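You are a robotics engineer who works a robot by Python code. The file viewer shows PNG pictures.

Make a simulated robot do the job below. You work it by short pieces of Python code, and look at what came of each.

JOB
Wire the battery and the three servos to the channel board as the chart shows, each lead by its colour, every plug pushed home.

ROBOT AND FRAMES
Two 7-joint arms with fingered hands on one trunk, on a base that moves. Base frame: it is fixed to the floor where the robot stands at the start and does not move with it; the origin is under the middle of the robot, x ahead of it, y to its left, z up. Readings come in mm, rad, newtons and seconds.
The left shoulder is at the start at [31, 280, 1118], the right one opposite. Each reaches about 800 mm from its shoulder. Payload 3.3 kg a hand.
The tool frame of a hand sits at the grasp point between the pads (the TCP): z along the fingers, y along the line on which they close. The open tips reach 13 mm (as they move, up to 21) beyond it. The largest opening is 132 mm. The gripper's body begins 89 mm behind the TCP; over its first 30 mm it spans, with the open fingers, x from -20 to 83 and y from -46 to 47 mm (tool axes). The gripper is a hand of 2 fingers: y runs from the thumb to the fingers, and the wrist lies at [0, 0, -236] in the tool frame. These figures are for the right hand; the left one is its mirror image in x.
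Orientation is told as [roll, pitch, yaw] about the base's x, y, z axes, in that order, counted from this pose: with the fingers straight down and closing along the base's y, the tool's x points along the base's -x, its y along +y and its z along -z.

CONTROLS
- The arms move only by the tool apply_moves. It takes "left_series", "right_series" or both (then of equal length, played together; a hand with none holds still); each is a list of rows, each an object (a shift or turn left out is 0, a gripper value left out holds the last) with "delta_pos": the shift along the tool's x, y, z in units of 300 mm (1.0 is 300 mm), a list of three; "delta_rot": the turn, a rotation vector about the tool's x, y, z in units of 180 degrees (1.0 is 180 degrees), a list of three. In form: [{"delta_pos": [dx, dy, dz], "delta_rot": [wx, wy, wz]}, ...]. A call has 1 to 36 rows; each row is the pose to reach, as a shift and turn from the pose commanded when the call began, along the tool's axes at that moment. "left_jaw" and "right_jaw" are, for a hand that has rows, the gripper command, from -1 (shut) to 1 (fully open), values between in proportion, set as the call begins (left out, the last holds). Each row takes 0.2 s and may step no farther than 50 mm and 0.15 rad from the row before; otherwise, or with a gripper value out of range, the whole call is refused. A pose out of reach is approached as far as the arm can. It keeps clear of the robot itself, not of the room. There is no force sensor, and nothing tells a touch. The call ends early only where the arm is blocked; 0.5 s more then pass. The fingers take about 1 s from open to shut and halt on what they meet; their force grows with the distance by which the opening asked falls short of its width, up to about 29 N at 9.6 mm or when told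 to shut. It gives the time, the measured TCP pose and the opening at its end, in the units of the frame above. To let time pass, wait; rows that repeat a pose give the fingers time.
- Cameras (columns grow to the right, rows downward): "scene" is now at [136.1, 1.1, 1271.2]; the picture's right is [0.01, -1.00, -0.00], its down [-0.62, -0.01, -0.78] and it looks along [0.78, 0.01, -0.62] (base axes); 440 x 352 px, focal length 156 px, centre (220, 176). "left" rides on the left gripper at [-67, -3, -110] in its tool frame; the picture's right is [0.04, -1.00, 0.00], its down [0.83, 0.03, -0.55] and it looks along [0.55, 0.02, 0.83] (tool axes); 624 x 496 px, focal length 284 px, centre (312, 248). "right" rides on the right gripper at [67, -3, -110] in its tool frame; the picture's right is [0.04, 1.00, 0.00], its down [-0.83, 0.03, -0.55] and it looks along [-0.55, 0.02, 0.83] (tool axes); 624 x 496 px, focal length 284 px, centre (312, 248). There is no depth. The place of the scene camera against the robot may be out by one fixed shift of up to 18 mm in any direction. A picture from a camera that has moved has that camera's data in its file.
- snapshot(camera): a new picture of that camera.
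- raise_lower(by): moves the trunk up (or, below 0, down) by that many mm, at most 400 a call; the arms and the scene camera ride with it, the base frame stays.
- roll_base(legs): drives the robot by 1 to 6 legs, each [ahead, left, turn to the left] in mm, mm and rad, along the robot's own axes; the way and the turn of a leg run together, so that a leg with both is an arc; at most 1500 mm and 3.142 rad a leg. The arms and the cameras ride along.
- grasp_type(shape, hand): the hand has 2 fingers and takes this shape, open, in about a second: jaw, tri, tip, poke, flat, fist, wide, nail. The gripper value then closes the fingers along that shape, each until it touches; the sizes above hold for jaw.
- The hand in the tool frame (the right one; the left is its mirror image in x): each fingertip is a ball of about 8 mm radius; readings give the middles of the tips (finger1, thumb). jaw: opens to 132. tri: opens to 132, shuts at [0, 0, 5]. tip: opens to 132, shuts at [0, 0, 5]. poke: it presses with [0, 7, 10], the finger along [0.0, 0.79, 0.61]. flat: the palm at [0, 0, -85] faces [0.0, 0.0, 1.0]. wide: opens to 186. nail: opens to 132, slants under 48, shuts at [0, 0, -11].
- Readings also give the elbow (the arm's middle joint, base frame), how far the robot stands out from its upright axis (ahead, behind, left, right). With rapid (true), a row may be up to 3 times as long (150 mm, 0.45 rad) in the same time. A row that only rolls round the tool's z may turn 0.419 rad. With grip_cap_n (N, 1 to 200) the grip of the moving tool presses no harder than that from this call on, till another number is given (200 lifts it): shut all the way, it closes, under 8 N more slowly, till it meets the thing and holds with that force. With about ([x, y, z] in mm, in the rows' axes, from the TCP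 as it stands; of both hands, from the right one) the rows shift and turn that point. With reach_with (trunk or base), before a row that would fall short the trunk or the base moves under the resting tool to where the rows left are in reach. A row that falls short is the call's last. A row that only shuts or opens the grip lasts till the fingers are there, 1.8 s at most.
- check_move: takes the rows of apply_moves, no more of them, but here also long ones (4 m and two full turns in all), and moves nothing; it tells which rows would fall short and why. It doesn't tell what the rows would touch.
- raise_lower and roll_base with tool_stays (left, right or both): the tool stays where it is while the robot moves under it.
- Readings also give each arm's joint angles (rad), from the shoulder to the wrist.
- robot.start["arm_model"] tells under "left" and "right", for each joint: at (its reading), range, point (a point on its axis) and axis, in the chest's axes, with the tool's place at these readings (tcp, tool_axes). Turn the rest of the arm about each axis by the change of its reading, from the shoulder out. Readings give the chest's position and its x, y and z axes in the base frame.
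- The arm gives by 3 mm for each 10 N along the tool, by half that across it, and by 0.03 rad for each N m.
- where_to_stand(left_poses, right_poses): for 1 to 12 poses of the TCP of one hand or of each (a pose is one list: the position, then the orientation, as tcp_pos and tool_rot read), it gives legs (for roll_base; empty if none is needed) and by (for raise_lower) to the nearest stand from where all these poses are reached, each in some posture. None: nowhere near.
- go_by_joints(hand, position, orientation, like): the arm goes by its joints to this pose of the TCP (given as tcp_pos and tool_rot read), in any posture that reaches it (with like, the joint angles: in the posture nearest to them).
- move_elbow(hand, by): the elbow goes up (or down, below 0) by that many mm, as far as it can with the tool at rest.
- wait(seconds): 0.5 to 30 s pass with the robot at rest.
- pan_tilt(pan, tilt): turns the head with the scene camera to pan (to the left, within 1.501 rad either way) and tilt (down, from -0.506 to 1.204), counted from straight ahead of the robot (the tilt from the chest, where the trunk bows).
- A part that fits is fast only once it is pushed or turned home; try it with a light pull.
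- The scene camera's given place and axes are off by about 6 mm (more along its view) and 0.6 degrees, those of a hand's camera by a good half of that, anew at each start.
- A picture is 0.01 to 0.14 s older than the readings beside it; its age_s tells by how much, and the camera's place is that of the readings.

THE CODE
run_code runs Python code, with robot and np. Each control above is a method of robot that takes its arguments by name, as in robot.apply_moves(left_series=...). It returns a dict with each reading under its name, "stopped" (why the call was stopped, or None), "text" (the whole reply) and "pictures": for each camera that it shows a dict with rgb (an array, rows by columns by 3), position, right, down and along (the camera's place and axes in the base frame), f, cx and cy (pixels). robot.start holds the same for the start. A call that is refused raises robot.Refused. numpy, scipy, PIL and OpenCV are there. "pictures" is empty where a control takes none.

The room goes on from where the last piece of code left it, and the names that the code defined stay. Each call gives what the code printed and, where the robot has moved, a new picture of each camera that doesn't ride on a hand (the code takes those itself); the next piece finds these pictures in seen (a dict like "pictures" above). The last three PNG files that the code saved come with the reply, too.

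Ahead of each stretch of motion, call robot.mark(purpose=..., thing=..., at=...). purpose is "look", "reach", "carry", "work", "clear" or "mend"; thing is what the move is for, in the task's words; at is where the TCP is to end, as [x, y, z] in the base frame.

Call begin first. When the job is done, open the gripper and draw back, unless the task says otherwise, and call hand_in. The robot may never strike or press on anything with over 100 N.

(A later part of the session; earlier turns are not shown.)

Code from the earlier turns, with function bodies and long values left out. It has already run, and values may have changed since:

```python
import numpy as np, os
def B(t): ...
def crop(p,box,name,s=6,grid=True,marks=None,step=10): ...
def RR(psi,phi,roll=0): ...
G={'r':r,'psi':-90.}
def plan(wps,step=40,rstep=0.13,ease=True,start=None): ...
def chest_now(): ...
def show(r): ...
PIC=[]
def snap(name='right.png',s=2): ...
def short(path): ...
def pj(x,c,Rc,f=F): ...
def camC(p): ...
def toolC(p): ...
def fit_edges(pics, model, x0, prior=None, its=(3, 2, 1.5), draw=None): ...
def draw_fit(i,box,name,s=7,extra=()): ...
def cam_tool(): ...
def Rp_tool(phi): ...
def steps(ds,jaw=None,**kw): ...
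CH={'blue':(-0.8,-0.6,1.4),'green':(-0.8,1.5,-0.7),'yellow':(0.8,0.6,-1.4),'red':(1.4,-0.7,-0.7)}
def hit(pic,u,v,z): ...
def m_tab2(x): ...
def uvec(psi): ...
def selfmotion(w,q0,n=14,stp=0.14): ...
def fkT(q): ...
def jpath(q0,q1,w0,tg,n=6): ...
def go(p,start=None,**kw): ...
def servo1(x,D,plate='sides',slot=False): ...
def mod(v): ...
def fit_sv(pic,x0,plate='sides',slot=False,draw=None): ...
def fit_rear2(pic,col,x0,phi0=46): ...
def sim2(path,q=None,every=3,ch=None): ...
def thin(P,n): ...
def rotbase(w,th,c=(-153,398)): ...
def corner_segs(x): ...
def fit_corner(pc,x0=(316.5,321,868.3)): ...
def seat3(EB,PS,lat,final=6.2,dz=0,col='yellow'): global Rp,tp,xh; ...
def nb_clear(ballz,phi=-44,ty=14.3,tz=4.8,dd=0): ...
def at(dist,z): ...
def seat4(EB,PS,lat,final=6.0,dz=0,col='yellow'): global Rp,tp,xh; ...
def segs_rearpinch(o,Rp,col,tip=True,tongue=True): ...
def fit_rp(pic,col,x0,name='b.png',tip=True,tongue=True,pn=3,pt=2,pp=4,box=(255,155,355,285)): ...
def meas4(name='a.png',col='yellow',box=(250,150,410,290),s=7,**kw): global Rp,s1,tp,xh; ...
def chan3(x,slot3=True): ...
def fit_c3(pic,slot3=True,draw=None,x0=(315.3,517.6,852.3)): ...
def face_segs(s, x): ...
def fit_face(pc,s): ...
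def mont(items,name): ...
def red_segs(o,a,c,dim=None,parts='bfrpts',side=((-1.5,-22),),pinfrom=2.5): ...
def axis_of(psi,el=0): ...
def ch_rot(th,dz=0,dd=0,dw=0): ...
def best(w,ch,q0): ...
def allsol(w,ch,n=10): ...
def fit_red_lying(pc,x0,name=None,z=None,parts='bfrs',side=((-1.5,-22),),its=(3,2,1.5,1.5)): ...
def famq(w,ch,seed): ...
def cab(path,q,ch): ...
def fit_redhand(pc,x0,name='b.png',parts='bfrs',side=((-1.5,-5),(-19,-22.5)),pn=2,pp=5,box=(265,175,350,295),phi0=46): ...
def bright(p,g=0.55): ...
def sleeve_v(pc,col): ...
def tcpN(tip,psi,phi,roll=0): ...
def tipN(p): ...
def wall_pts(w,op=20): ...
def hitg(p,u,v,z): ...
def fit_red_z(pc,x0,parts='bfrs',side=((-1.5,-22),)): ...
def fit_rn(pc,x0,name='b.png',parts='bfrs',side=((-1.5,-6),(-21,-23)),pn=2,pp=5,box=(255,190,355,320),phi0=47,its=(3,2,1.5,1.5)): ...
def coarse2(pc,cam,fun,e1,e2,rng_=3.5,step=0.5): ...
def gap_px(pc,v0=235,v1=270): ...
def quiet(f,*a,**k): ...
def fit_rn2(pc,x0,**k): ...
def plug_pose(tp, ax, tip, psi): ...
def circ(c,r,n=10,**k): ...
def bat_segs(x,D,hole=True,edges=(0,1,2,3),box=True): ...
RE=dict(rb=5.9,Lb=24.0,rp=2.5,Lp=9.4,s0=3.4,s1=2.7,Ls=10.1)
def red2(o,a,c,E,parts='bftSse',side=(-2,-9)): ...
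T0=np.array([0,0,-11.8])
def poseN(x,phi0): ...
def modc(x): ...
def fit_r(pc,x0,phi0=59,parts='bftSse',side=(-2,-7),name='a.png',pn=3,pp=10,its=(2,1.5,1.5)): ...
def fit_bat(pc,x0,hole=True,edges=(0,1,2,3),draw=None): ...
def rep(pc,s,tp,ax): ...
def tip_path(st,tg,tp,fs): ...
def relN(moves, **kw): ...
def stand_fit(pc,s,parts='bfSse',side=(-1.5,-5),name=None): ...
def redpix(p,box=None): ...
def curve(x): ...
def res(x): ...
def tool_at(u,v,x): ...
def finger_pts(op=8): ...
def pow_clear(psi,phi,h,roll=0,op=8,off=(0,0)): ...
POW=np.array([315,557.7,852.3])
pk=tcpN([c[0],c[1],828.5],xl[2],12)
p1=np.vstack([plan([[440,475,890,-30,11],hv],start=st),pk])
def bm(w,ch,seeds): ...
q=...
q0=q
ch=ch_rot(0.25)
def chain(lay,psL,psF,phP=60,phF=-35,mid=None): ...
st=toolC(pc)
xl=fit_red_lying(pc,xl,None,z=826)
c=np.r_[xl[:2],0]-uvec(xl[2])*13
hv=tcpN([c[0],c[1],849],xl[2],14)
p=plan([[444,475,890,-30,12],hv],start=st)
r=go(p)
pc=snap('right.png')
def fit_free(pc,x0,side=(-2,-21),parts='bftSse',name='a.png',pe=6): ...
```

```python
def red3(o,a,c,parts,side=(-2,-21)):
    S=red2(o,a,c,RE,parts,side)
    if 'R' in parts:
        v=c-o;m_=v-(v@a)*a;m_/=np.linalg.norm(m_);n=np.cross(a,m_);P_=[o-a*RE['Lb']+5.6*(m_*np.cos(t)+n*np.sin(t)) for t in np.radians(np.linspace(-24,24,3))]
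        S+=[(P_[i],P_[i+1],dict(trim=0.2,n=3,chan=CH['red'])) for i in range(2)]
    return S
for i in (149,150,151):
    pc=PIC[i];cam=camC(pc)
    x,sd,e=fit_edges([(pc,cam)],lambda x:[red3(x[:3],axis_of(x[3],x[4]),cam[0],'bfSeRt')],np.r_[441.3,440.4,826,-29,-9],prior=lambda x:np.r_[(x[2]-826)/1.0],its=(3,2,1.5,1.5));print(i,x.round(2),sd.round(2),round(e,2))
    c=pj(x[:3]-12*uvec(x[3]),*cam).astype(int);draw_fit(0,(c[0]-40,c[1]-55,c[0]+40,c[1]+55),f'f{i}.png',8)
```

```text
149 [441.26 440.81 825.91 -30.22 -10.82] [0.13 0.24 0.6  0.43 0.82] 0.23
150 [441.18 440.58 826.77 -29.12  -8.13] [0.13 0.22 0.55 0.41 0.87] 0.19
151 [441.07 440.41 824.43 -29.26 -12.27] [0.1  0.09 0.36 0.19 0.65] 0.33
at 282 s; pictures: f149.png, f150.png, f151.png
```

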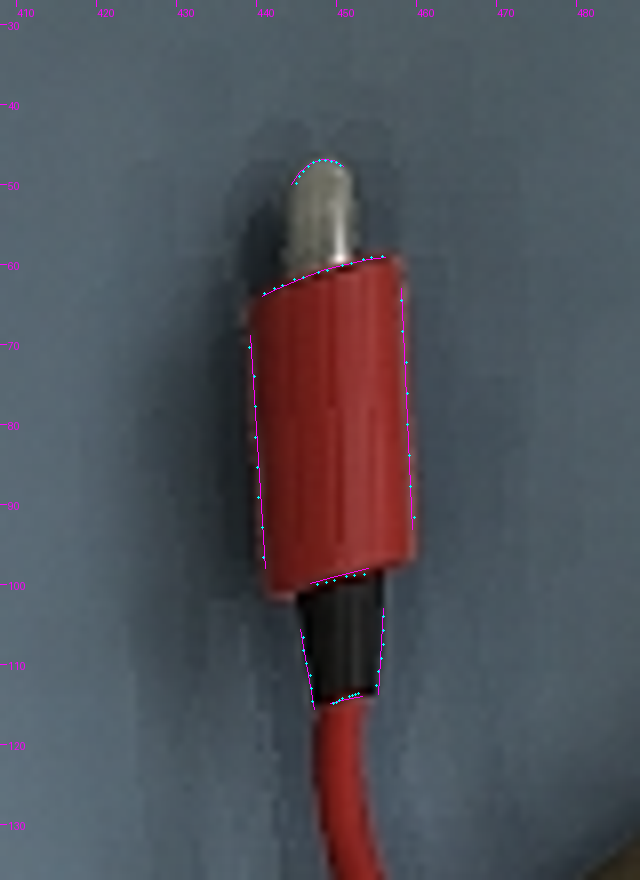

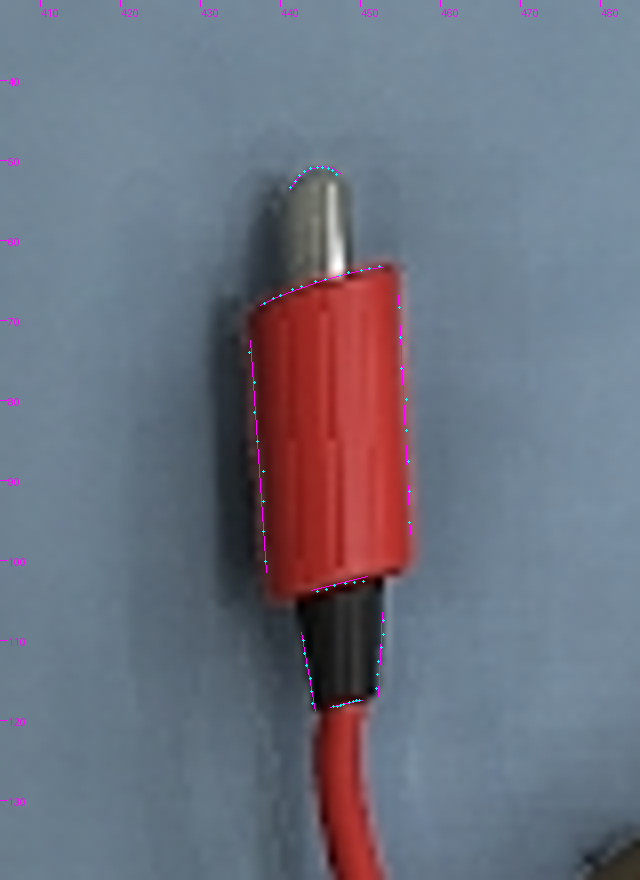

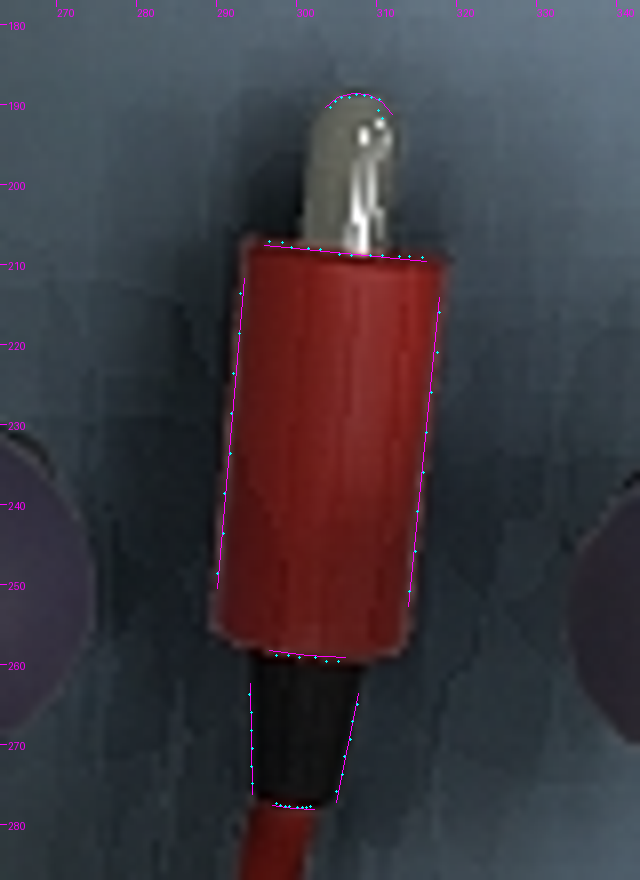

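```python
pc=PIC[-1];st=toolC(pc);c=np.array([441.1,440.4,0])-uvec(-29.3)*14.5
pk=tcpN([c[0],c[1],828.3],-29,14);print(pk-st)
p=np.array([st+(pk-st)*np.array([1,1,f,1,1,1]) for f in (0.45,0.8,1)])
robot.mark(purpose='reach',thing='red lead, loose plug',at=list(B(pk[:3])))
r=go(p)
pc=snap(None);print(tipN(pc).round(2),r['right_fingertips'])
def fit_r3(pc,x0,phi0,parts='bfSeR',side=(-2,-7),name='a.png',pn=3,pp=10,its=(3,2,1.5,1.5)):
    x0=np.array(x0,float);cam=cam_tool();R0p=Rp_tool(phi0);o,a=poseN(x0,phi0)
    x1=x0.copy();x1[:3]+=R0p.T@coarse2(pc,cam,lambda d:red3(o+d,a,cam[0],''.join(k for k in parts if k in 'bfseR'),side),R0p[:,0],R0p[:,1],rng_=3.6,step=0.4)
    x,sd,e=fit_edges([(pc,cam)],lambda x:[red3(*poseN(x,phi0),cam[0],parts,side)],x1,prior=lambda x:np.r_[(x[2]-x0[2])/pn,(x[4]-x0[4])/pp],its=its)
    if name: draw_fit(0,(262,180,348,305),name,7)
    o,a=poseN(x,phi0);print('in hand',x.round(2),'sd',sd.round(2),'e',round(e,2),'n at pinch',round(x[2]-x[0]*np.tan(np.radians(x[4])),2));return o+a*RE['Lp'],a,x
tp,ax,xr=fit_r3(pc,[14.3,0.5,-3.5,0,-10],14,side=(-2,-21))
```

```text
[ -1.09   0.79 -21.48  -2.95   0.11  -0.07]
t 282.4 stop None pose [433.1 444.1 818.9 -28.6  14.   -0.2] w 24.3 q [ 0.43  1.65 -2.31  1.88  0.17 -0.42 -0.9 ] elb [ 404.5  542.5 1307.7] chest [-150.3  405.6 1312.3]
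PIC 152
[429.6  445.99 829.  ] [[0.2, 19.8, -11.4], [0.0, -20.7, -11.5]]
in hand [13.56  1.34 -1.85 -0.7  -8.5 ] sd [0.23 0.06 0.6  0.17 0.73] e 0.15 n at pinch 0.18
at 282 s; pictures: scene, a.png
```

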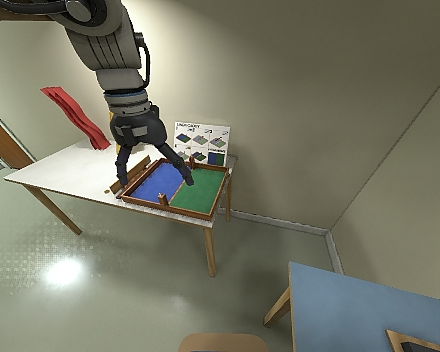

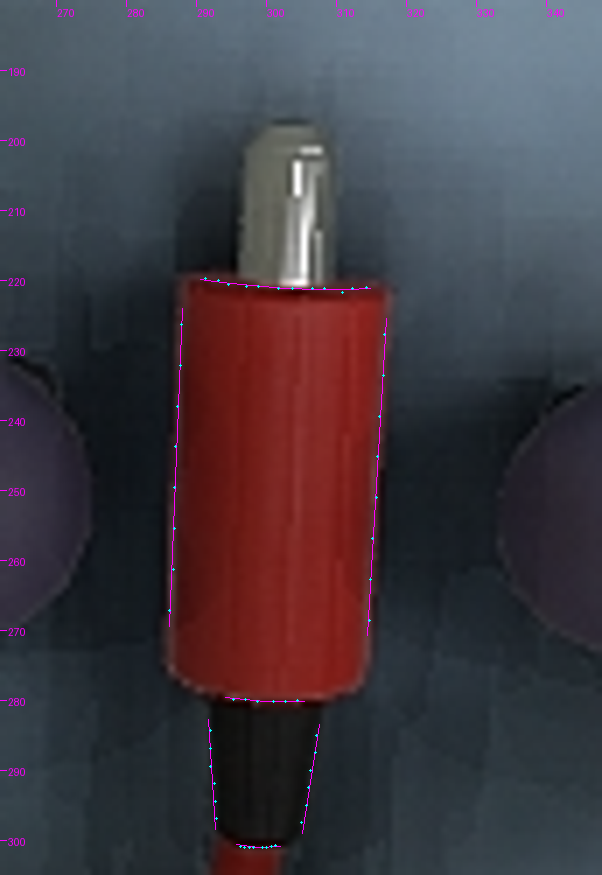

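```python
r=relN([[0,0,1.6],[0,0,1.6],[0,0,1.6]],jaw=0,grip_cap_n=9)
pc=snap(None);print(tipN(pc).round(2),r['right_fingertips'],'gap',gap_px(pc))
tp,ax,xr=fit_r3(pc,xr,14,side=(-1.5,-6))
st=toolC(pc);t0=tipN(pc);lay=[497,738];psL=55
p=plan([tcpN(t0+[5,5,12],-27,16),tcpN([487,520,850],-5,20),tcpN([520,630,850],25,24),tcpN([*lay,838],psL,25)],start=st,step=42,rstep=0.14)
print(len(p),short(p),max(wall_pts(w,8)[1] for w in p));q=sim2(p,every=0);print(q,min(cab(p,G['r']['right_joint angles'],chest_now())))
```

```text
t 283.5 stop None pose [433.6 444.2 818.9 -28.6  14.   -0.2] w 8.8 q [ 0.43  1.66 -2.31  1.88  0.16 -0.41 -0.9 ] elb [ 402.3  542.6 1307.1] chest [-150.3  405.5 1312.3]
PIC 153
[430.67 446.45 829.88] [[-0.1, 11.8, -9.6], [0.1, -13.2, -11.1]] gap [ 24.17 253.  ]
in hand [ 12.74   0.93  -2.22  -0.04 -12.23] sd [0.2  0.04 0.5  0.14 0.73] e 0.17 n at pinch 0.54
12 every row is in reach 581.3
worst margin 0.46 clear (37, 'wall', 6)
[ 0.1   1.6  -1.37  1.45  0.   -0.18 -2.32] (30, 11, 14, 131)
at 284 s; pictures: scene, a.png
```

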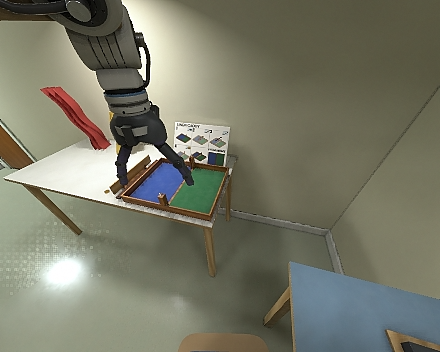

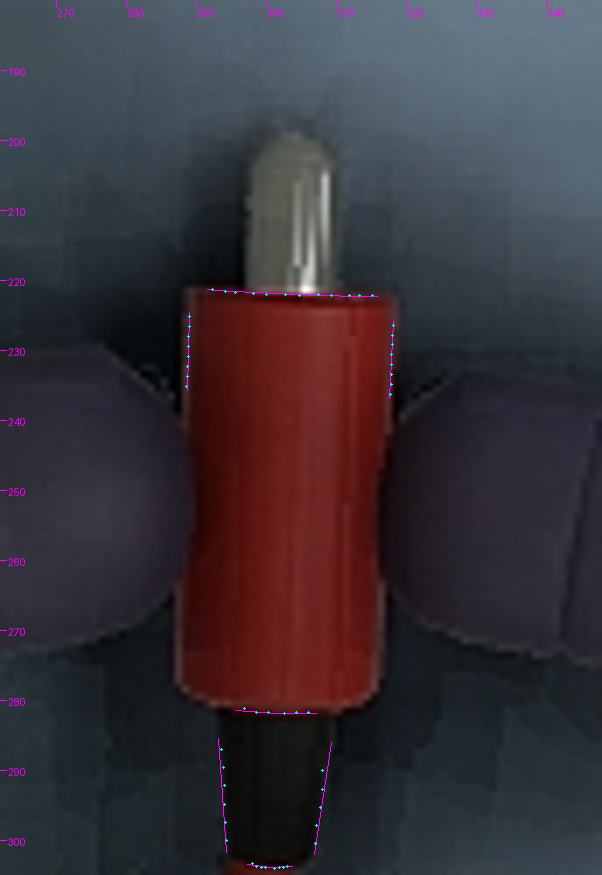

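```python
robot.mark(purpose='carry',thing='red lead, loose plug to a spot where it can be gripped for POWER',at=list(B(p[-1][:3])))
r=go(p)
pc=snap('right.png');print(tipN(pc).round(2),r['right_fingertips'])
if r['right_width']>3: print('gap',gap_px(pc));tp,ax,xr=fit_r3(pc,xr,14,side=(-1.5,-6))
```

```text
t 286.6 stop None pose [500.7 743.4 827.1  55.   25.2  -0.1] w 8.1 q [ 0.42  1.6  -1.69  1.46  0.   -0.19 -2.33] elb [ 400.2  569.4 1293.8] chest [-149.4  405.7 1311.4]
PIC 154
[496.54 739.98 837.73] [[0.8, 11.5, -11.0], [-0.1, -12.6, -11.9]]
gap [ 21.9 255. ]
in hand [ 12.73   0.94  -1.35   0.1  -11.96] sd [0.21 0.04 0.52 0.13 0.73] e 0.15 n at pinch 1.35
at 287 s; pictures: scene, right.png, a.png
```

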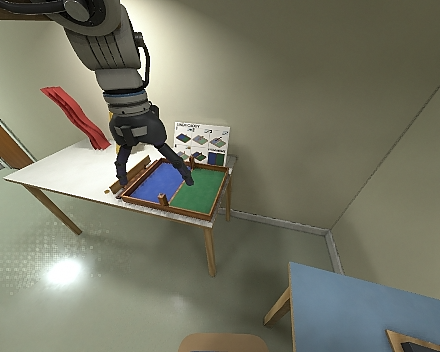

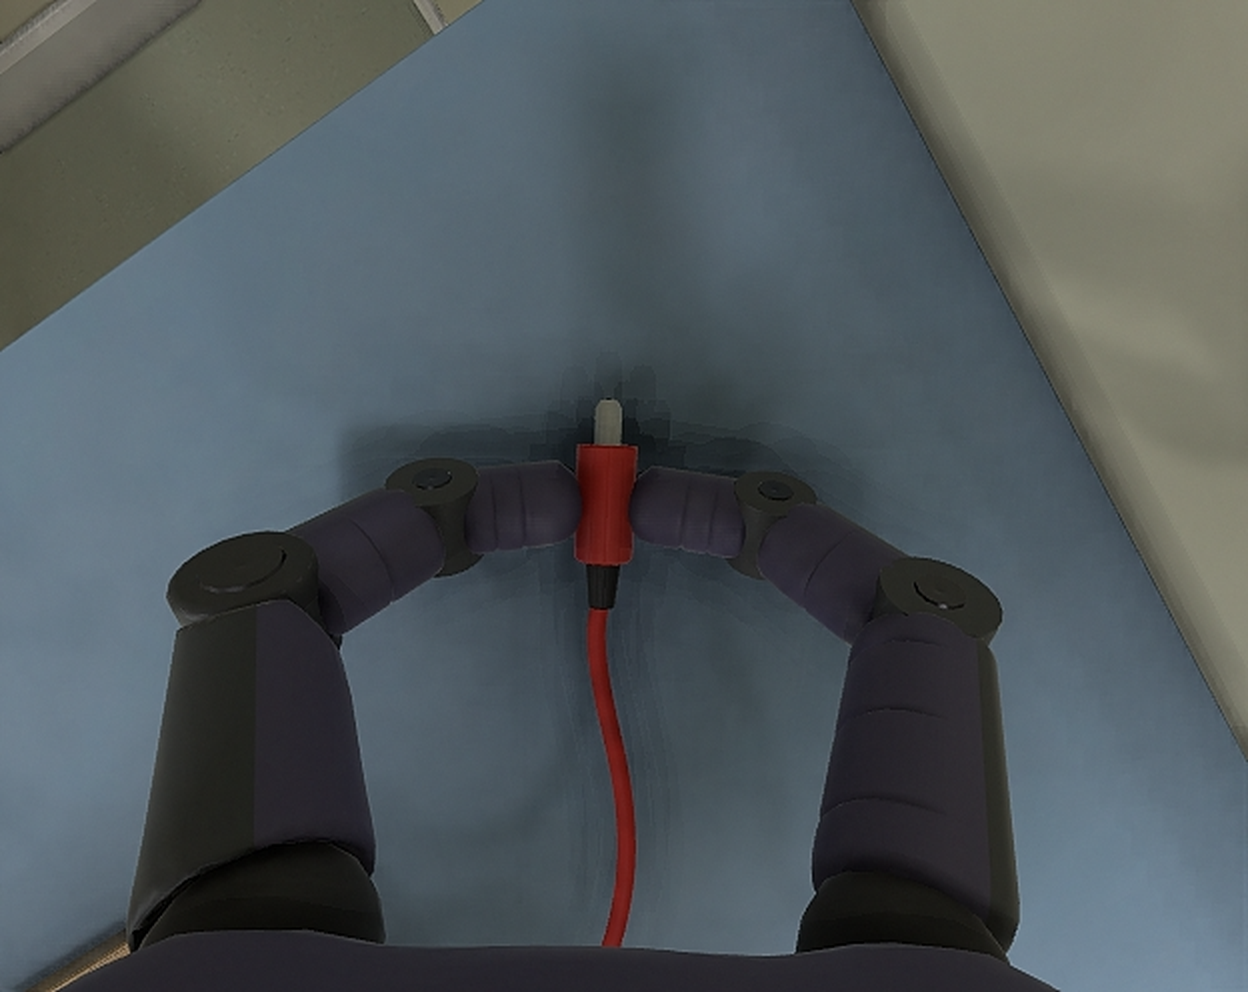

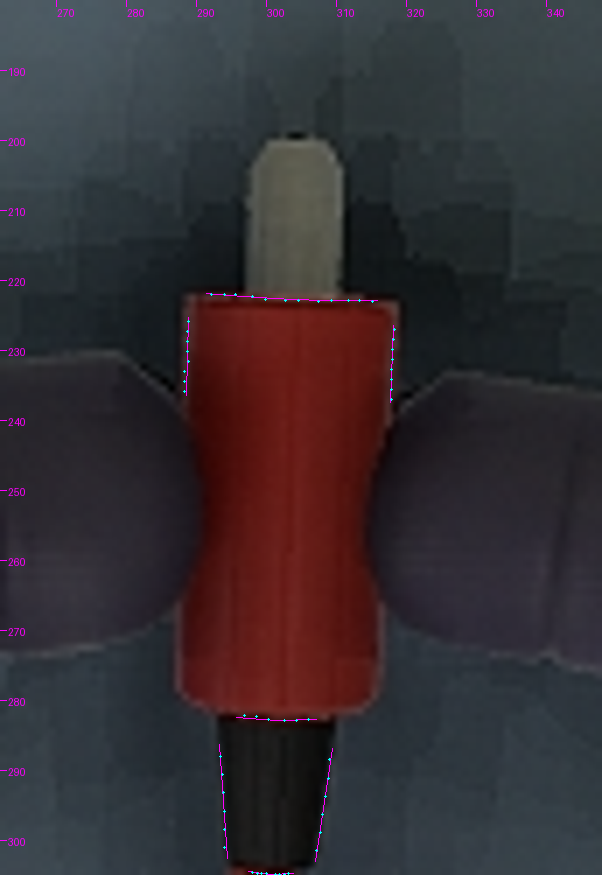

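```python
r=relN([[0,0,-4.5],[0,0,-7.7]])
pc=snap(None);print(tipN(pc).round(2));u=uvec(toolC(pc)[3])
robot.mark(purpose='reach',thing='red plug, steeper grip',at=list(B(toolC(pc)[:3])))
dz=832-tipN(pc)[2]
r=relN([[0,0,0.3,0,2,0]]+[[*(-u[:2]*2.5*f),dz*min(1,2*f),0,2+25*f,0] for f in (0.28,0.56,0.84,1)],jaw=18)
pc=snap('right.png');print(tipN(pc).round(2),r['right_fingertips'])
tp,ax,xr=fit_r(pc,[15,1,-5,-5,-4],52,parts='bfSse',side=(-2,-21))
```

```text
t 287.8 stop None pose [501.6 743.1 820.6  54.8  25.3  -0.1] w 8.1 q [ 0.41  1.58 -1.7   1.44  0.02 -0.19 -2.33] elb [ 396.   569.4 1286.8] chest [-149.4  405.8 1311.4]
PIC 155
[496.93 739.01 829.61]
t 289.3 stop None pose [503.4 741.2 826.2  54.9  51.9   0. ] w 17.3 q [ 0.17  1.36 -1.88  1.42  0.82 -0.72 -2.5 ] elb [ 385.2  565.6 1229.4] chest [-149.5  405.5 1311.4]
PIC 156
[496.28 734.83 832.56] [[0.0, 17.1, -10.7], [-0.5, -18.1, -12.2]]
in hand [ 16.04   0.55  -5.32  -2.35 -19.68] sd [0.65 0.17 1.13 0.42 1.32] e 0.85 n at pinch 0.42
at 289 s; pictures: scene, right.png, a.png
```

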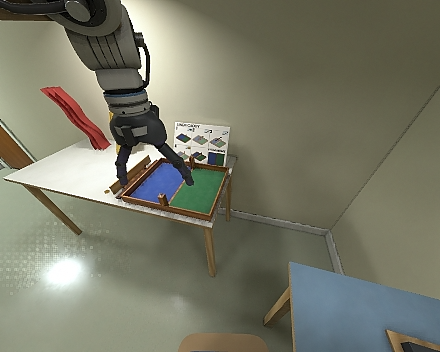

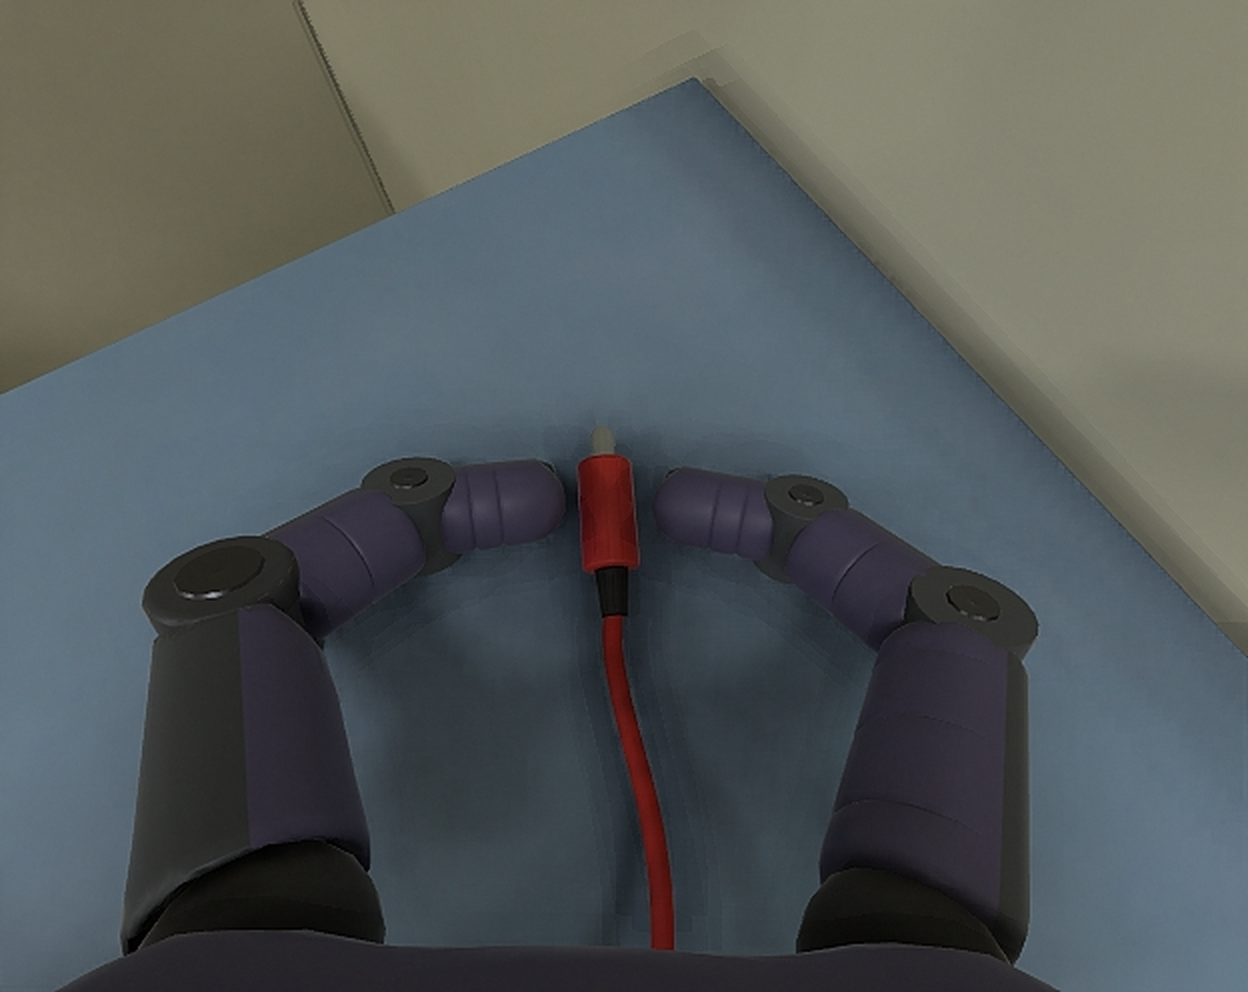

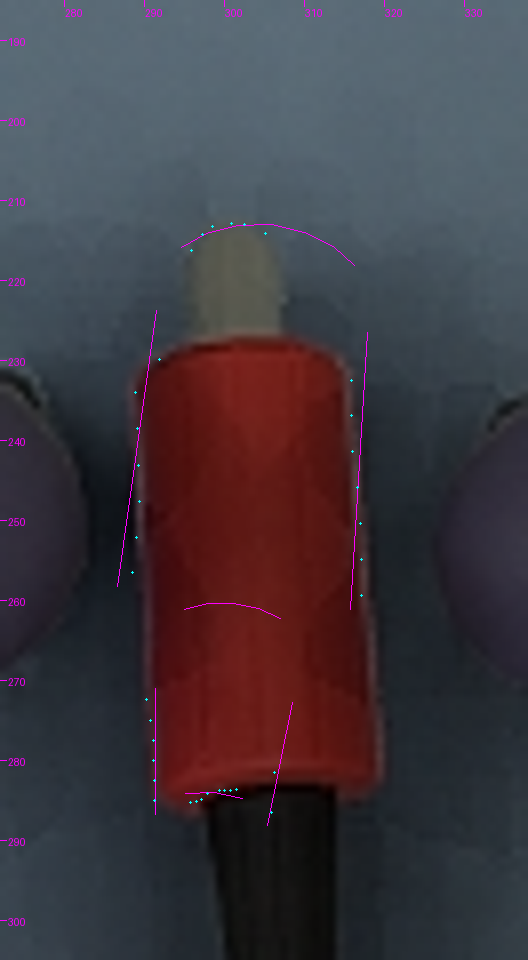

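```python
tp,ax,xr=fit_r(pc,[11.5,1.8,-6,6,0],52,parts='bftSse',side=(-2,-21))
w=toolC(pc);R=RR(*w[3:]);print('front',w[:3]+R@(tp-ax*RE['Lp']),'axis',R@ax)
```

```text
in hand [11.54  1.7  -6.53  6.33 -0.85] sd [0.11 0.05 0.24 0.14 0.52] e 0.13 n at pinch -6.36
front [502.08 744.65 826.13] axis [ 0.48  0.88 -0.02]
at 289 s; pictures: a.png
```

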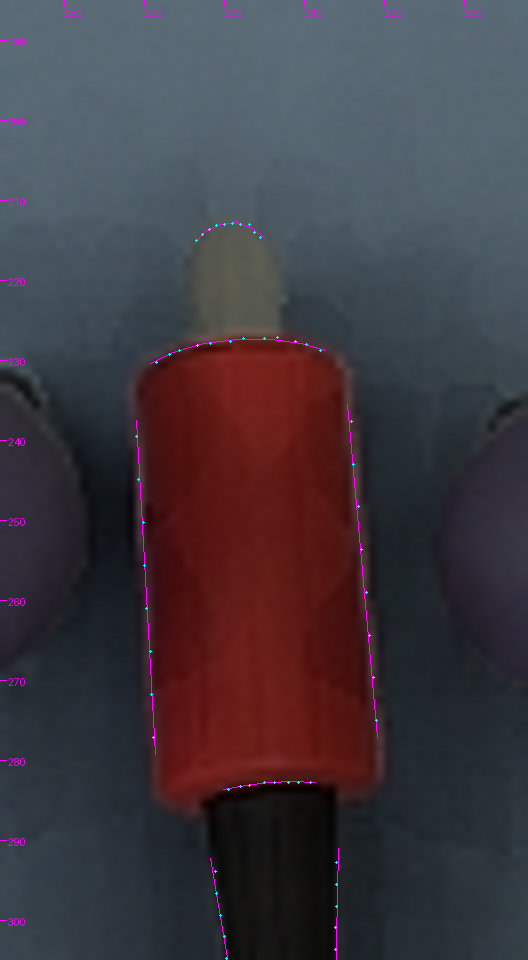

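```python
front=w[:3]+R@(tp-ax*RE['Lp']);t0=w[:3]+R@T0;c=front-uvec(61)*16+uvec(151)*-0.3;dxy=(c-t0)[:2];print(dxy)
r=relN([[*(dxy*0.7),-0.8,2,5.5,0],[*dxy,-3,3,9,0],[*dxy,-6.3,3,9,0]])
pc=snap(None);print(tipN(pc).round(2),r['right_fingertips'])
tp,ax,xr=fit_r(pc,[16,1,-2,3,0],61,parts='bftSse',side=(-2,-21),pp=1)
```

```text
[-2.26 -3.73]
t 290.3 stop None pose [500.3 741.7 823.   58.1  61.1  -0.2] w 17.4 q [ 0.12  1.18 -2.    1.18  1.1  -0.83 -2.55] elb [ 366.8  557.1 1178. ] chest [-151.   405.  1313.2]
PIC 157
[492.46 732.92 828.49] [[0.0, 17.1, -10.7], [-0.5, -18.1, -12.2]]
in hand [15.71 -0.13 -1.29  2.93  0.08] sd [0.21 0.05 0.3  0.13 0.42] e 0.16 n at pinch -1.31
at 290 s; pictures: scene, a.png
```

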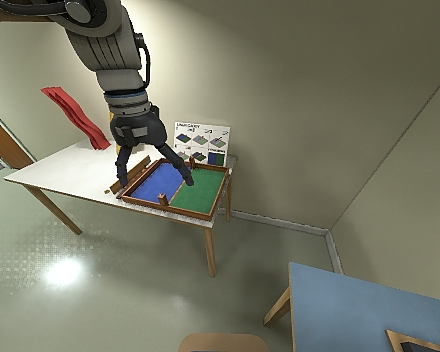

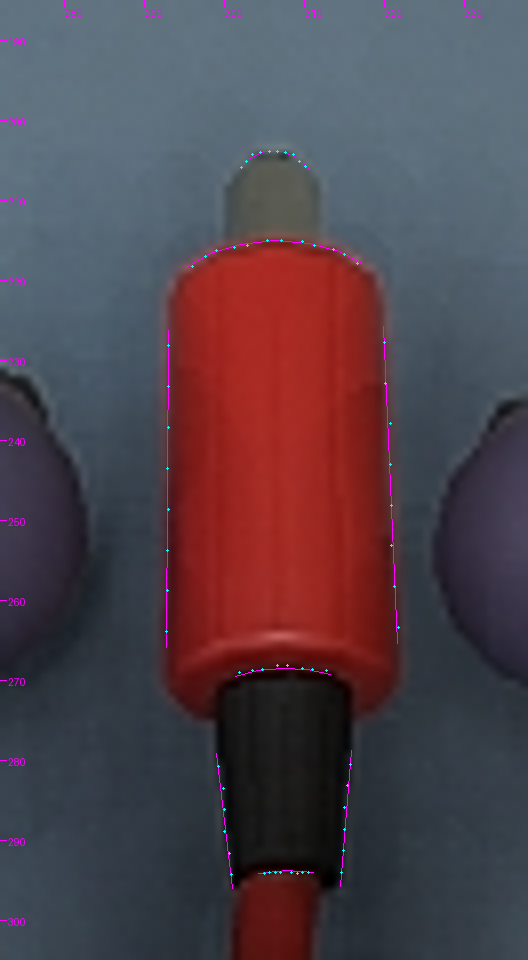

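```python
st=toolC(PIC[-1]);t0=tipN(PIC[-1])
def way(tp,ax,st,t0):
    up=plug_pose(tp,ax,POW+[0,0,10],37);up[4]-=3;up[:3]=POW+[1,1,10]-RR(*up[3:])@tp
    return np.vstack([[st+[0,0,5,0,0,0]],plan([tcpN(t0+[-3,-3,35],st[3]-1,51),tcpN([465,680,915],50,20),tcpN([400,590,920],42,-10),tcpN([342,563,904],38,-26),up],start=st+[0,0,5,0,0,0],step=48,rstep=0.143)])
p=way(tp,ax,st,t0);print(len(p),short(p));q=sim2(p,every=3)
for w in p[6:]:
    R=RR(*w[3:]);c=w[:3]+R@T0-POW;print(c.round(),w[3:].round(),pow_clear(w[3],w[4],c[2],w[5],off=c[:2]))
for h,ro in ((26,0),(19,-6),(19,0),(19,6),(16,0)): print(h,ro,pow_clear(37,-35,h,ro,off=(3.2,2.4) if h>17 else (0,0)))
```

```text
14 every row is in reach
0 [499. 741. 828.  58.  61.  -0.] [ 0.08  1.2  -1.92  1.21  1.1  -0.8  -2.59] err 0.001 mg 0.37 board (5, 11)
3 [487. 721. 882.  55.  38.   0.] [ 0.12  1.73 -1.65  1.78  0.45 -0.54 -2.44] err 0.0 mg 0.57 board (70, 18)
6 [462. 672. 905.  49.  16.   0.] [ 0.1   1.94 -1.43  1.88 -0.08 -0.16 -2.14] err 0.0 mg 0.62 board (82, 18)
9 [409. 597. 909.  43.  -7.   0.] [ 0.07  1.98 -1.39  1.87 -0.28  0.21 -2.03] err 0.0 mg 0.59 board (71, 18)
12 [327. 558. 887.  37. -29.  -1.] [ 0.01  1.79 -1.24  1.76 -0.53  0.5  -1.96] err 0.0 mg 0.75 board (39, 18)
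13 [313. 557. 877.  37. -32.  -3.] [ 0.    1.71 -1.16  1.71 -0.66  0.52 -1.96] err 0.0 mg 0.8 board (26, 18)
worst margin 0.37 clear (5, 'board', 0)
[145. 111.  64.] [49. 16.  0.] {'blue': 193.6, 'bcab': 181.6, 'caps': 149.4, 'bat': 79.2, 'top': 55.0, 'red': 89.4}
[131.  88.  66.] [47.  8.  0.] {'blue': 169.1, 'bcab': 166.7, 'caps': 125.6, 'bat': 70.6, 'top': 57.2, 'red': 72.6}
[114.  63.  67.] [45.  1.  0.] {'blue': 140.5, 'bcab': 140.8, 'caps': 99.7, 'bat': 60.9, 'top': 58.4, 'red': 53.9}
[95. 40. 68.] [43. -7.  0.] {'blue': 113.1, 'bcab': 111.5, 'caps': 77.1, 'bat': 52.9, 'top': 58.9, 'red': 37.9}
[73. 23. 66.] [ 41. -14.   0.] {'blue': 88.4, 'bcab': 84.7, 'caps': 60.2, 'bat': 46.0, 'top': 57.5, 'red': 26.1}
[45.  9. 59.] [ 39. -21.   0.] {'blue': 58.1, 'bcab': 53.6, 'caps': 40.7, 'bat': 35.5, 'top': 48.7, 'red': 17.3}
[16.  4. 45.] [ 37. -29.  -1.] {'blue': 28.8, 'bcab': 24.7, 'caps': 26.5, 'bat': 22.9, 'top': 34.0, 'red': 10.0}
[ 3.  3. 35.] [ 37. -32.  -3.] {'blue': 15.4, 'bcab': 12.4, 'caps': 18.5, 'bat': 12.7, 'top': 22.3, 'red': 12.4}
26 0 {'blue': 8.5, 'bcab': 12.6, 'caps': 9.6, 'bat': 7.7, 'top': 14.7, 'red': 12.9}
19 -6 {'blue': 7.7, 'bcab': 12.6, 'caps': 5.9, 'bat': 2.4, 'top': 4.1, 'red': 9.8}
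19 0 {'blue': 7.8, 'bcab': 12.6, 'caps': 4.4, 'bat': 3.7, 'top': 7.7, 'red': 12.9}
19 6 {'blue': 7.8, 'bcab': 12.6, 'caps': 2.8, 'bat': 5.8, 'top': 4.1, 'red': 14.2}
16 0 {'blue': 4.1, 'bcab': 8.7, 'caps': 5.7, 'bat': 5.2, 'top': 4.7, 'red': 16.3}
at 290 s; pictures: scene
```

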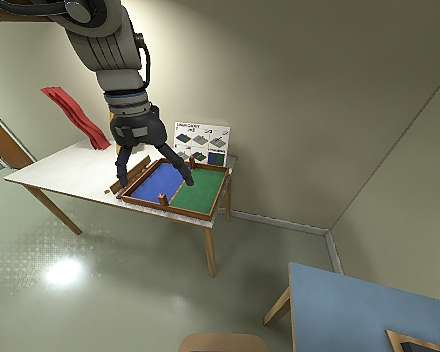

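```python
r=steps([[0,0,0],[0,0,0]],jaw=0,grip_cap_n=13)
pc=snap(None);print(tipN(pc).round(2),r['right_fingertips'],'gap',gap_px(pc))
tp,ax,xr=fit_r(pc,xr,61,parts='bftSse',side=(-2,-8),pp=1)
```

```text
t 291.8 stop None pose [500.1 741.2 822.7  58.   61.1  -0.2] w 8.3 q [ 0.12  1.18 -2.    1.18  1.1  -0.83 -2.55] elb [ 366.8  557.1 1178. ] chest [-151.1  404.8 1313.1]
PIC 158
[492.3  732.39 828.13] [[0.7, 11.3, -11.7], [0.7, -12.4, -12.4]] gap [ 19.7 250. ]
in hand [15.25  0.64 -1.06  1.25  0.25] sd [0.22 0.04 0.31 0.12 0.45] e 0.2 n at pinch -1.12
at 292 s; pictures: scene, a.png
```

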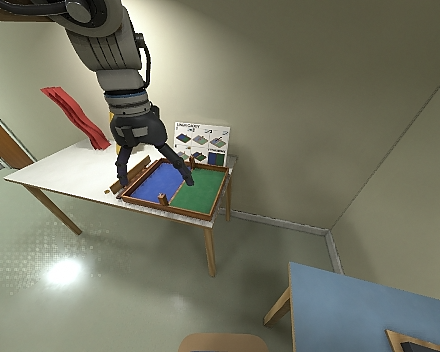

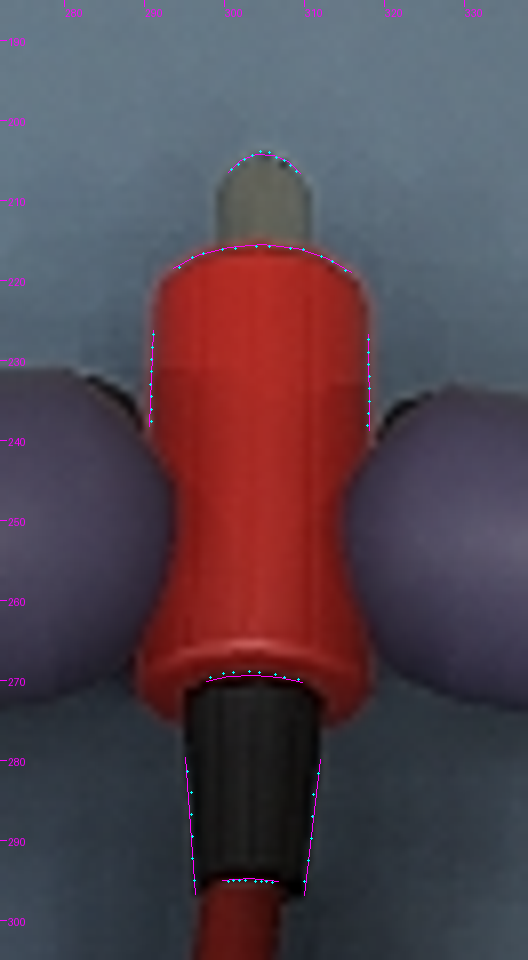

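```python
st=toolC(PIC[-1]);t0=tipN(PIC[-1])
up=plug_pose(tp,ax,POW+[0,0,10],37);up[4]-=3;up[:3]=POW+[1,0,11]-RR(*up[3:])@tp
p=np.vstack([[st+[0,0,5,0,0,0]],plan([tcpN(t0+[-3,-3,35],st[3]-1,51),tcpN([465,680,915],50,20),tcpN([400,587,920],42,-10),tcpN([342,560,904],38,-26),up],start=st+[0,0,5,0,0,0],step=48,rstep=0.146)]);print(len(p))
robot.mark(purpose='carry',thing='red plug to the POWER socket',at=list(B(up[:3])))
r=go(p,grip_cap_n=8)
pc=snap('right.png');print(r['right_fingertips'],tipN(pc).round(1))
if r['right_width']>3: print('gap',gap_px(pc));tp,ax,xr=fit_r(pc,xr+[1,0,0,0,3],61,parts='bftSse',side=(-2,-7))
```

```text
13
t 295.8 stop None pose [317.6 553.9 876.9  36.6 -32.4  -1.3] w 7.5 q [ 0.29  1.72 -1.45  1.71 -0.66  0.53 -2.01] elb [ 398.7  560.5 1331.7] chest [-148.5  406.  1310.5]
PIC 159
[[0.1, 12.2, -9.9], [0.6, -12.7, -10.6]] [319.4 558.2 885.7]
gap [ 18.72 249.  ]
in hand [16.17  1.02 -0.82  2.48  1.39] sd [0.24 0.05 0.33 0.14 0.51] e 0.23 n at pinch -1.22
at 296 s; pictures: scene, right.png, a.png
```

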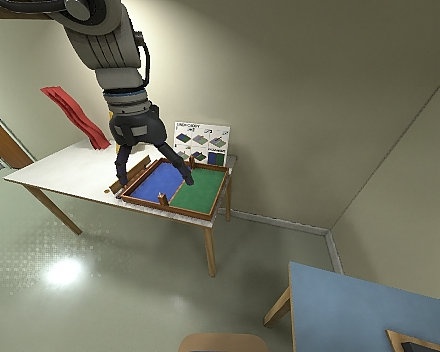

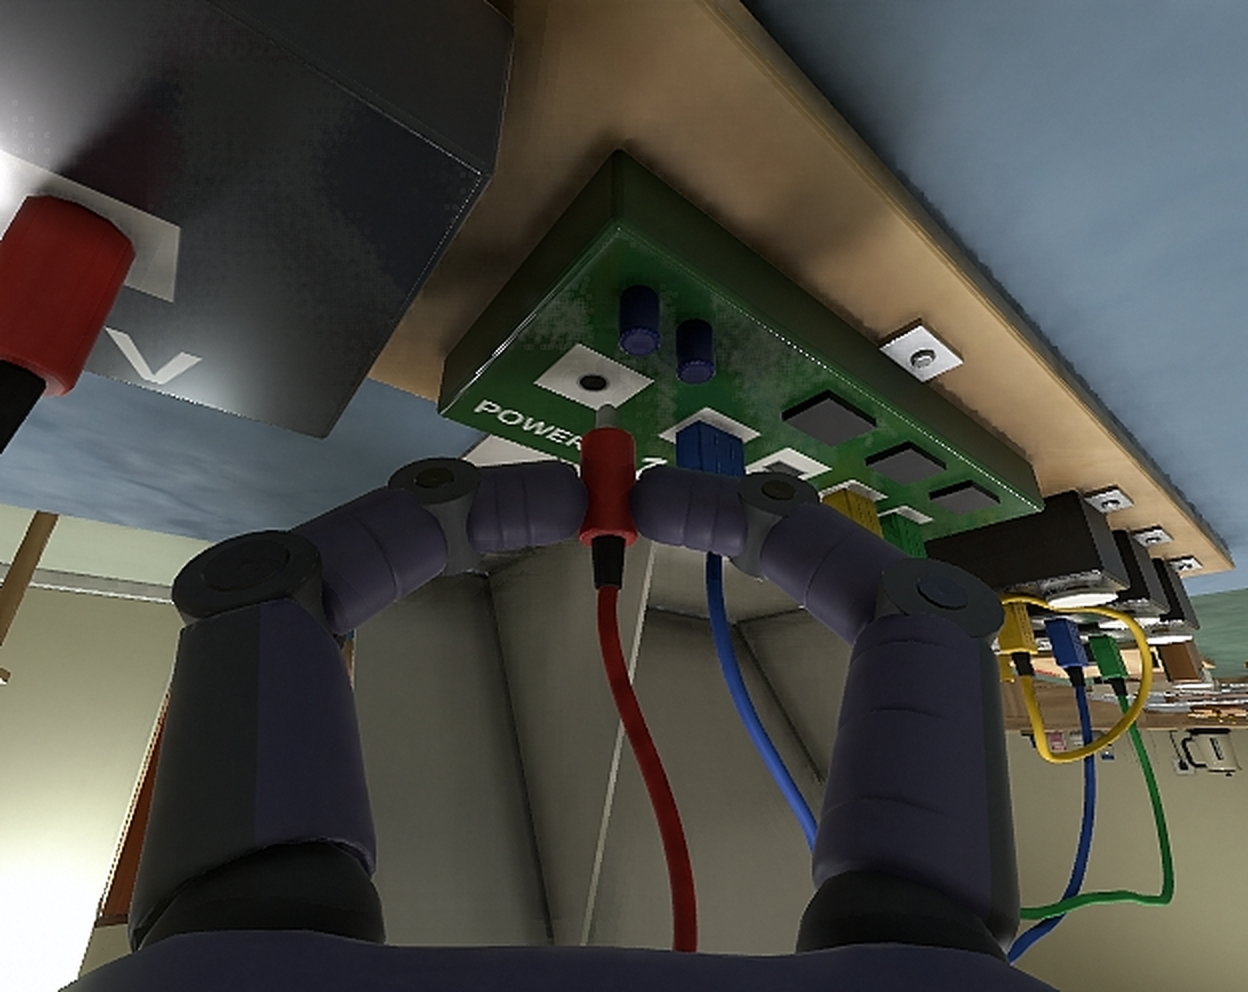

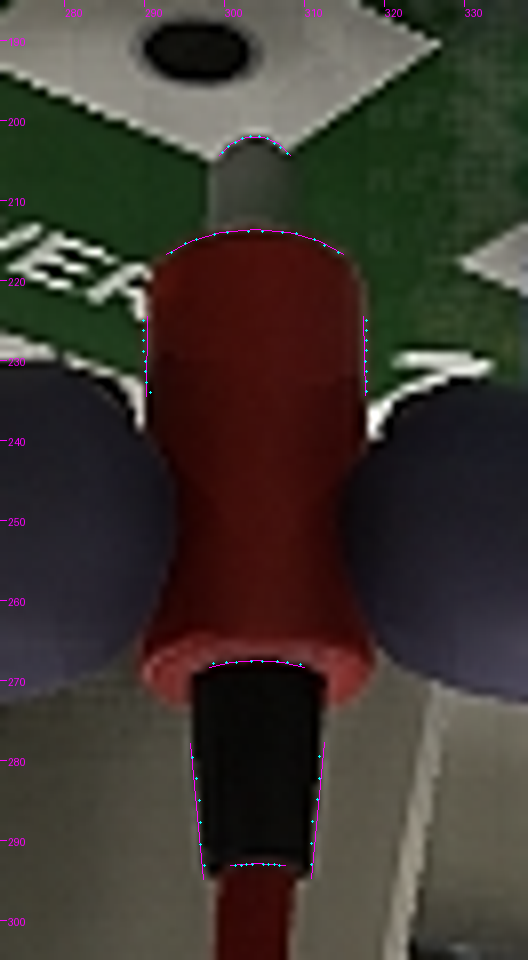

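```python
h0=hit(pc,296.7,191.3,852.5);print(h0)
sp=fit_bat(pc,h0,draw=(255,160,345,220));e=rep(pc,sp,tp,ax)
st=toolC(pc);tg=plug_pose(tp,ax,sp+[0,0,1.2],st[3]);print((tg-st).round(2))
```

```text
[314.22 558.89 852.5 ]
bat [314.12 558.79 852.3    3.25] [0.26 0.18 0.23 3.51] 0.29
tip-sock [ 3.66 -1.66  7.87] axis [-0.04 -0.   -1.  ] pinch-sock [ 5.87 -1.15 33.56]
[-4.29  1.63 -6.8   0.    1.91 -1.32]
at 296 s; pictures: c.png
```

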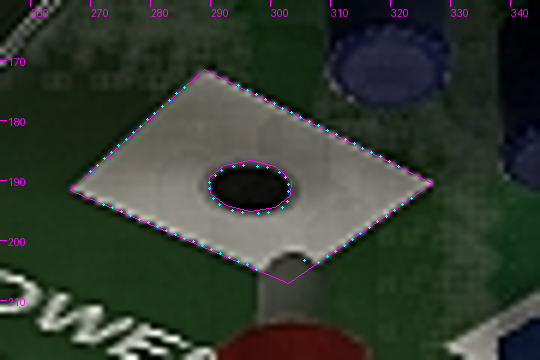

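```python
p=tip_path(st,tg,tp,((0.85,0.45),(1,1)))
robot.mark(purpose='carry',thing='red plug to the POWER socket',at=list(B(tg[:3])))
r=go(p)
pc=snap(None);print(r['right_fingertips'],'gap',gap_px(pc))
tp,ax,xr=fit_r(pc,xr,61,parts='bfSse',side=(-2,-7),pp=1.5);sp=fit_bat(pc,sp,hole=False,draw=(255,170,345,230));e=rep(pc,sp,tp,ax)
crop(bright(pc,0.6),(265,175,345,240),'b.png',11,step=5)
```

```text
t 296.5 stop None pose [312.5 555.4 869.3  36.7 -30.2  -2.3] w 7.5 q [ 0.3   1.72 -1.45  1.75 -0.65  0.45 -1.97] elb [ 396.8  559.7 1327.2] chest [-148.6  406.  1310.5]
PIC 160
[[0.1, 12.2, -9.9], [0.6, -12.7, -10.6]] gap [ 18.59 250.  ]
in hand [16.17  1.04 -0.96  2.61  1.01] sd [0.33 0.06 0.38 0.18 0.87] e 0.24 n at pinch -1.25
bat [315.5  558.39 852.53   4.57] [0.23 0.18 0.21 3.45] 0.3
tip-sock [-1.    0.08  0.59] axis [-0.01  0.   -1.  ] pinch-sock [ 0.39  0.52 26.34]
at 297 s; pictures: scene, a.png, c.png, b.png
```

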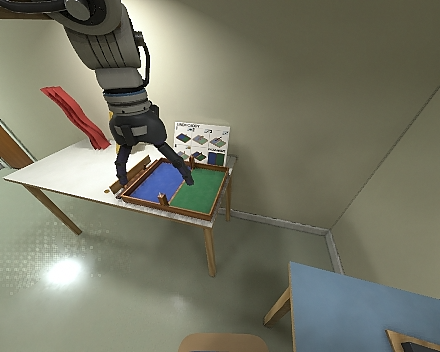

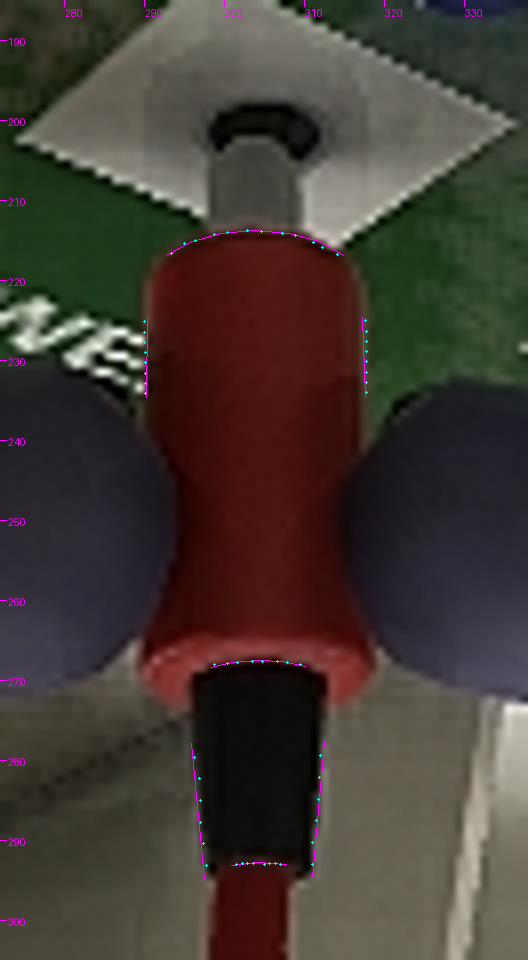

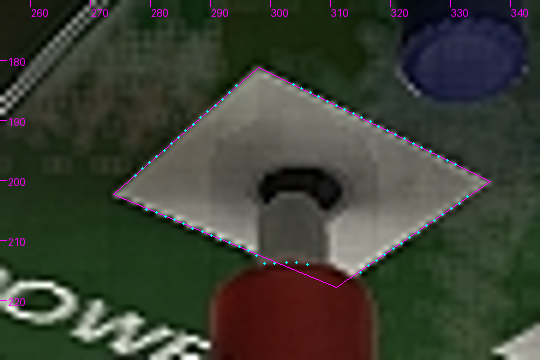

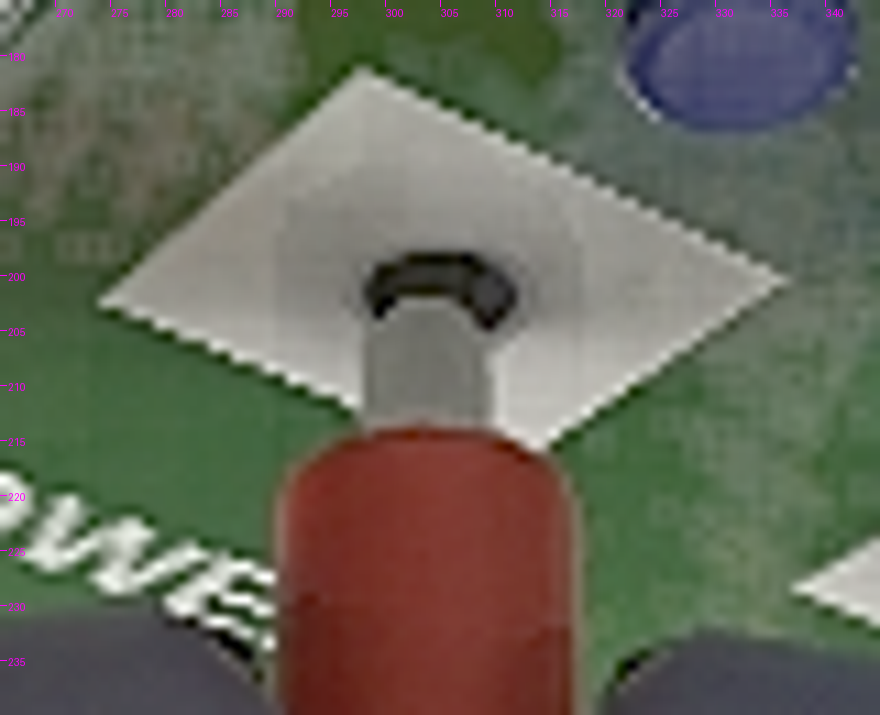

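```python
robot.mark(purpose='work',thing='red plug into the POWER socket',at=list(B(toolC(pc)[:3]+[0.5,-0.4,-10.2])))
r=steps([[0.5,-0.4,-1],[0.5,-0.4,-4.4]])
pc=snap(None);print(r['right_fingertips'],'gap',gap_px(pc))
tp,ax,xr=fit_r(pc,xr,61,parts='bfSse',side=(-2,-7),pp=1.5,name=None);sp=fit_bat(pc,sp,hole=False,edges=(1,2,3));e=rep(pc,sp,tp,ax)
crop(bright(pc,0.6),(265,175,345,240),'b.png',11,step=5)
```

```text
t 297.4 stop None pose [313.5 554.8 867.1  36.6 -30.1  -2.3] w 7.8 q [ 0.29  1.7  -1.45  1.74 -0.65  0.45 -1.97] elb [ 397.   561.8 1323.1] chest [-149.   405.8 1310.5]
PIC 161
[[-0.3, 11.2, -10.7], [1.2, -13.3, -11.9]] gap [ 17.78 249.  ]
in hand [15.7   0.68 -1.59  1.37  1.76] sd [0.3  0.05 0.35 0.15 0.86] e 0.21 n at pinch -2.07
bat [314.77 559.34 852.99   4.6 ] [0.29 0.23 0.27 3.56] 0.08
tip-sock [-0.76 -0.51 -2.56] axis [ 0.01 -0.01 -1.  ] pinch-sock [ 0.71  0.66 22.7 ]
at 297 s; pictures: scene, b.png
```

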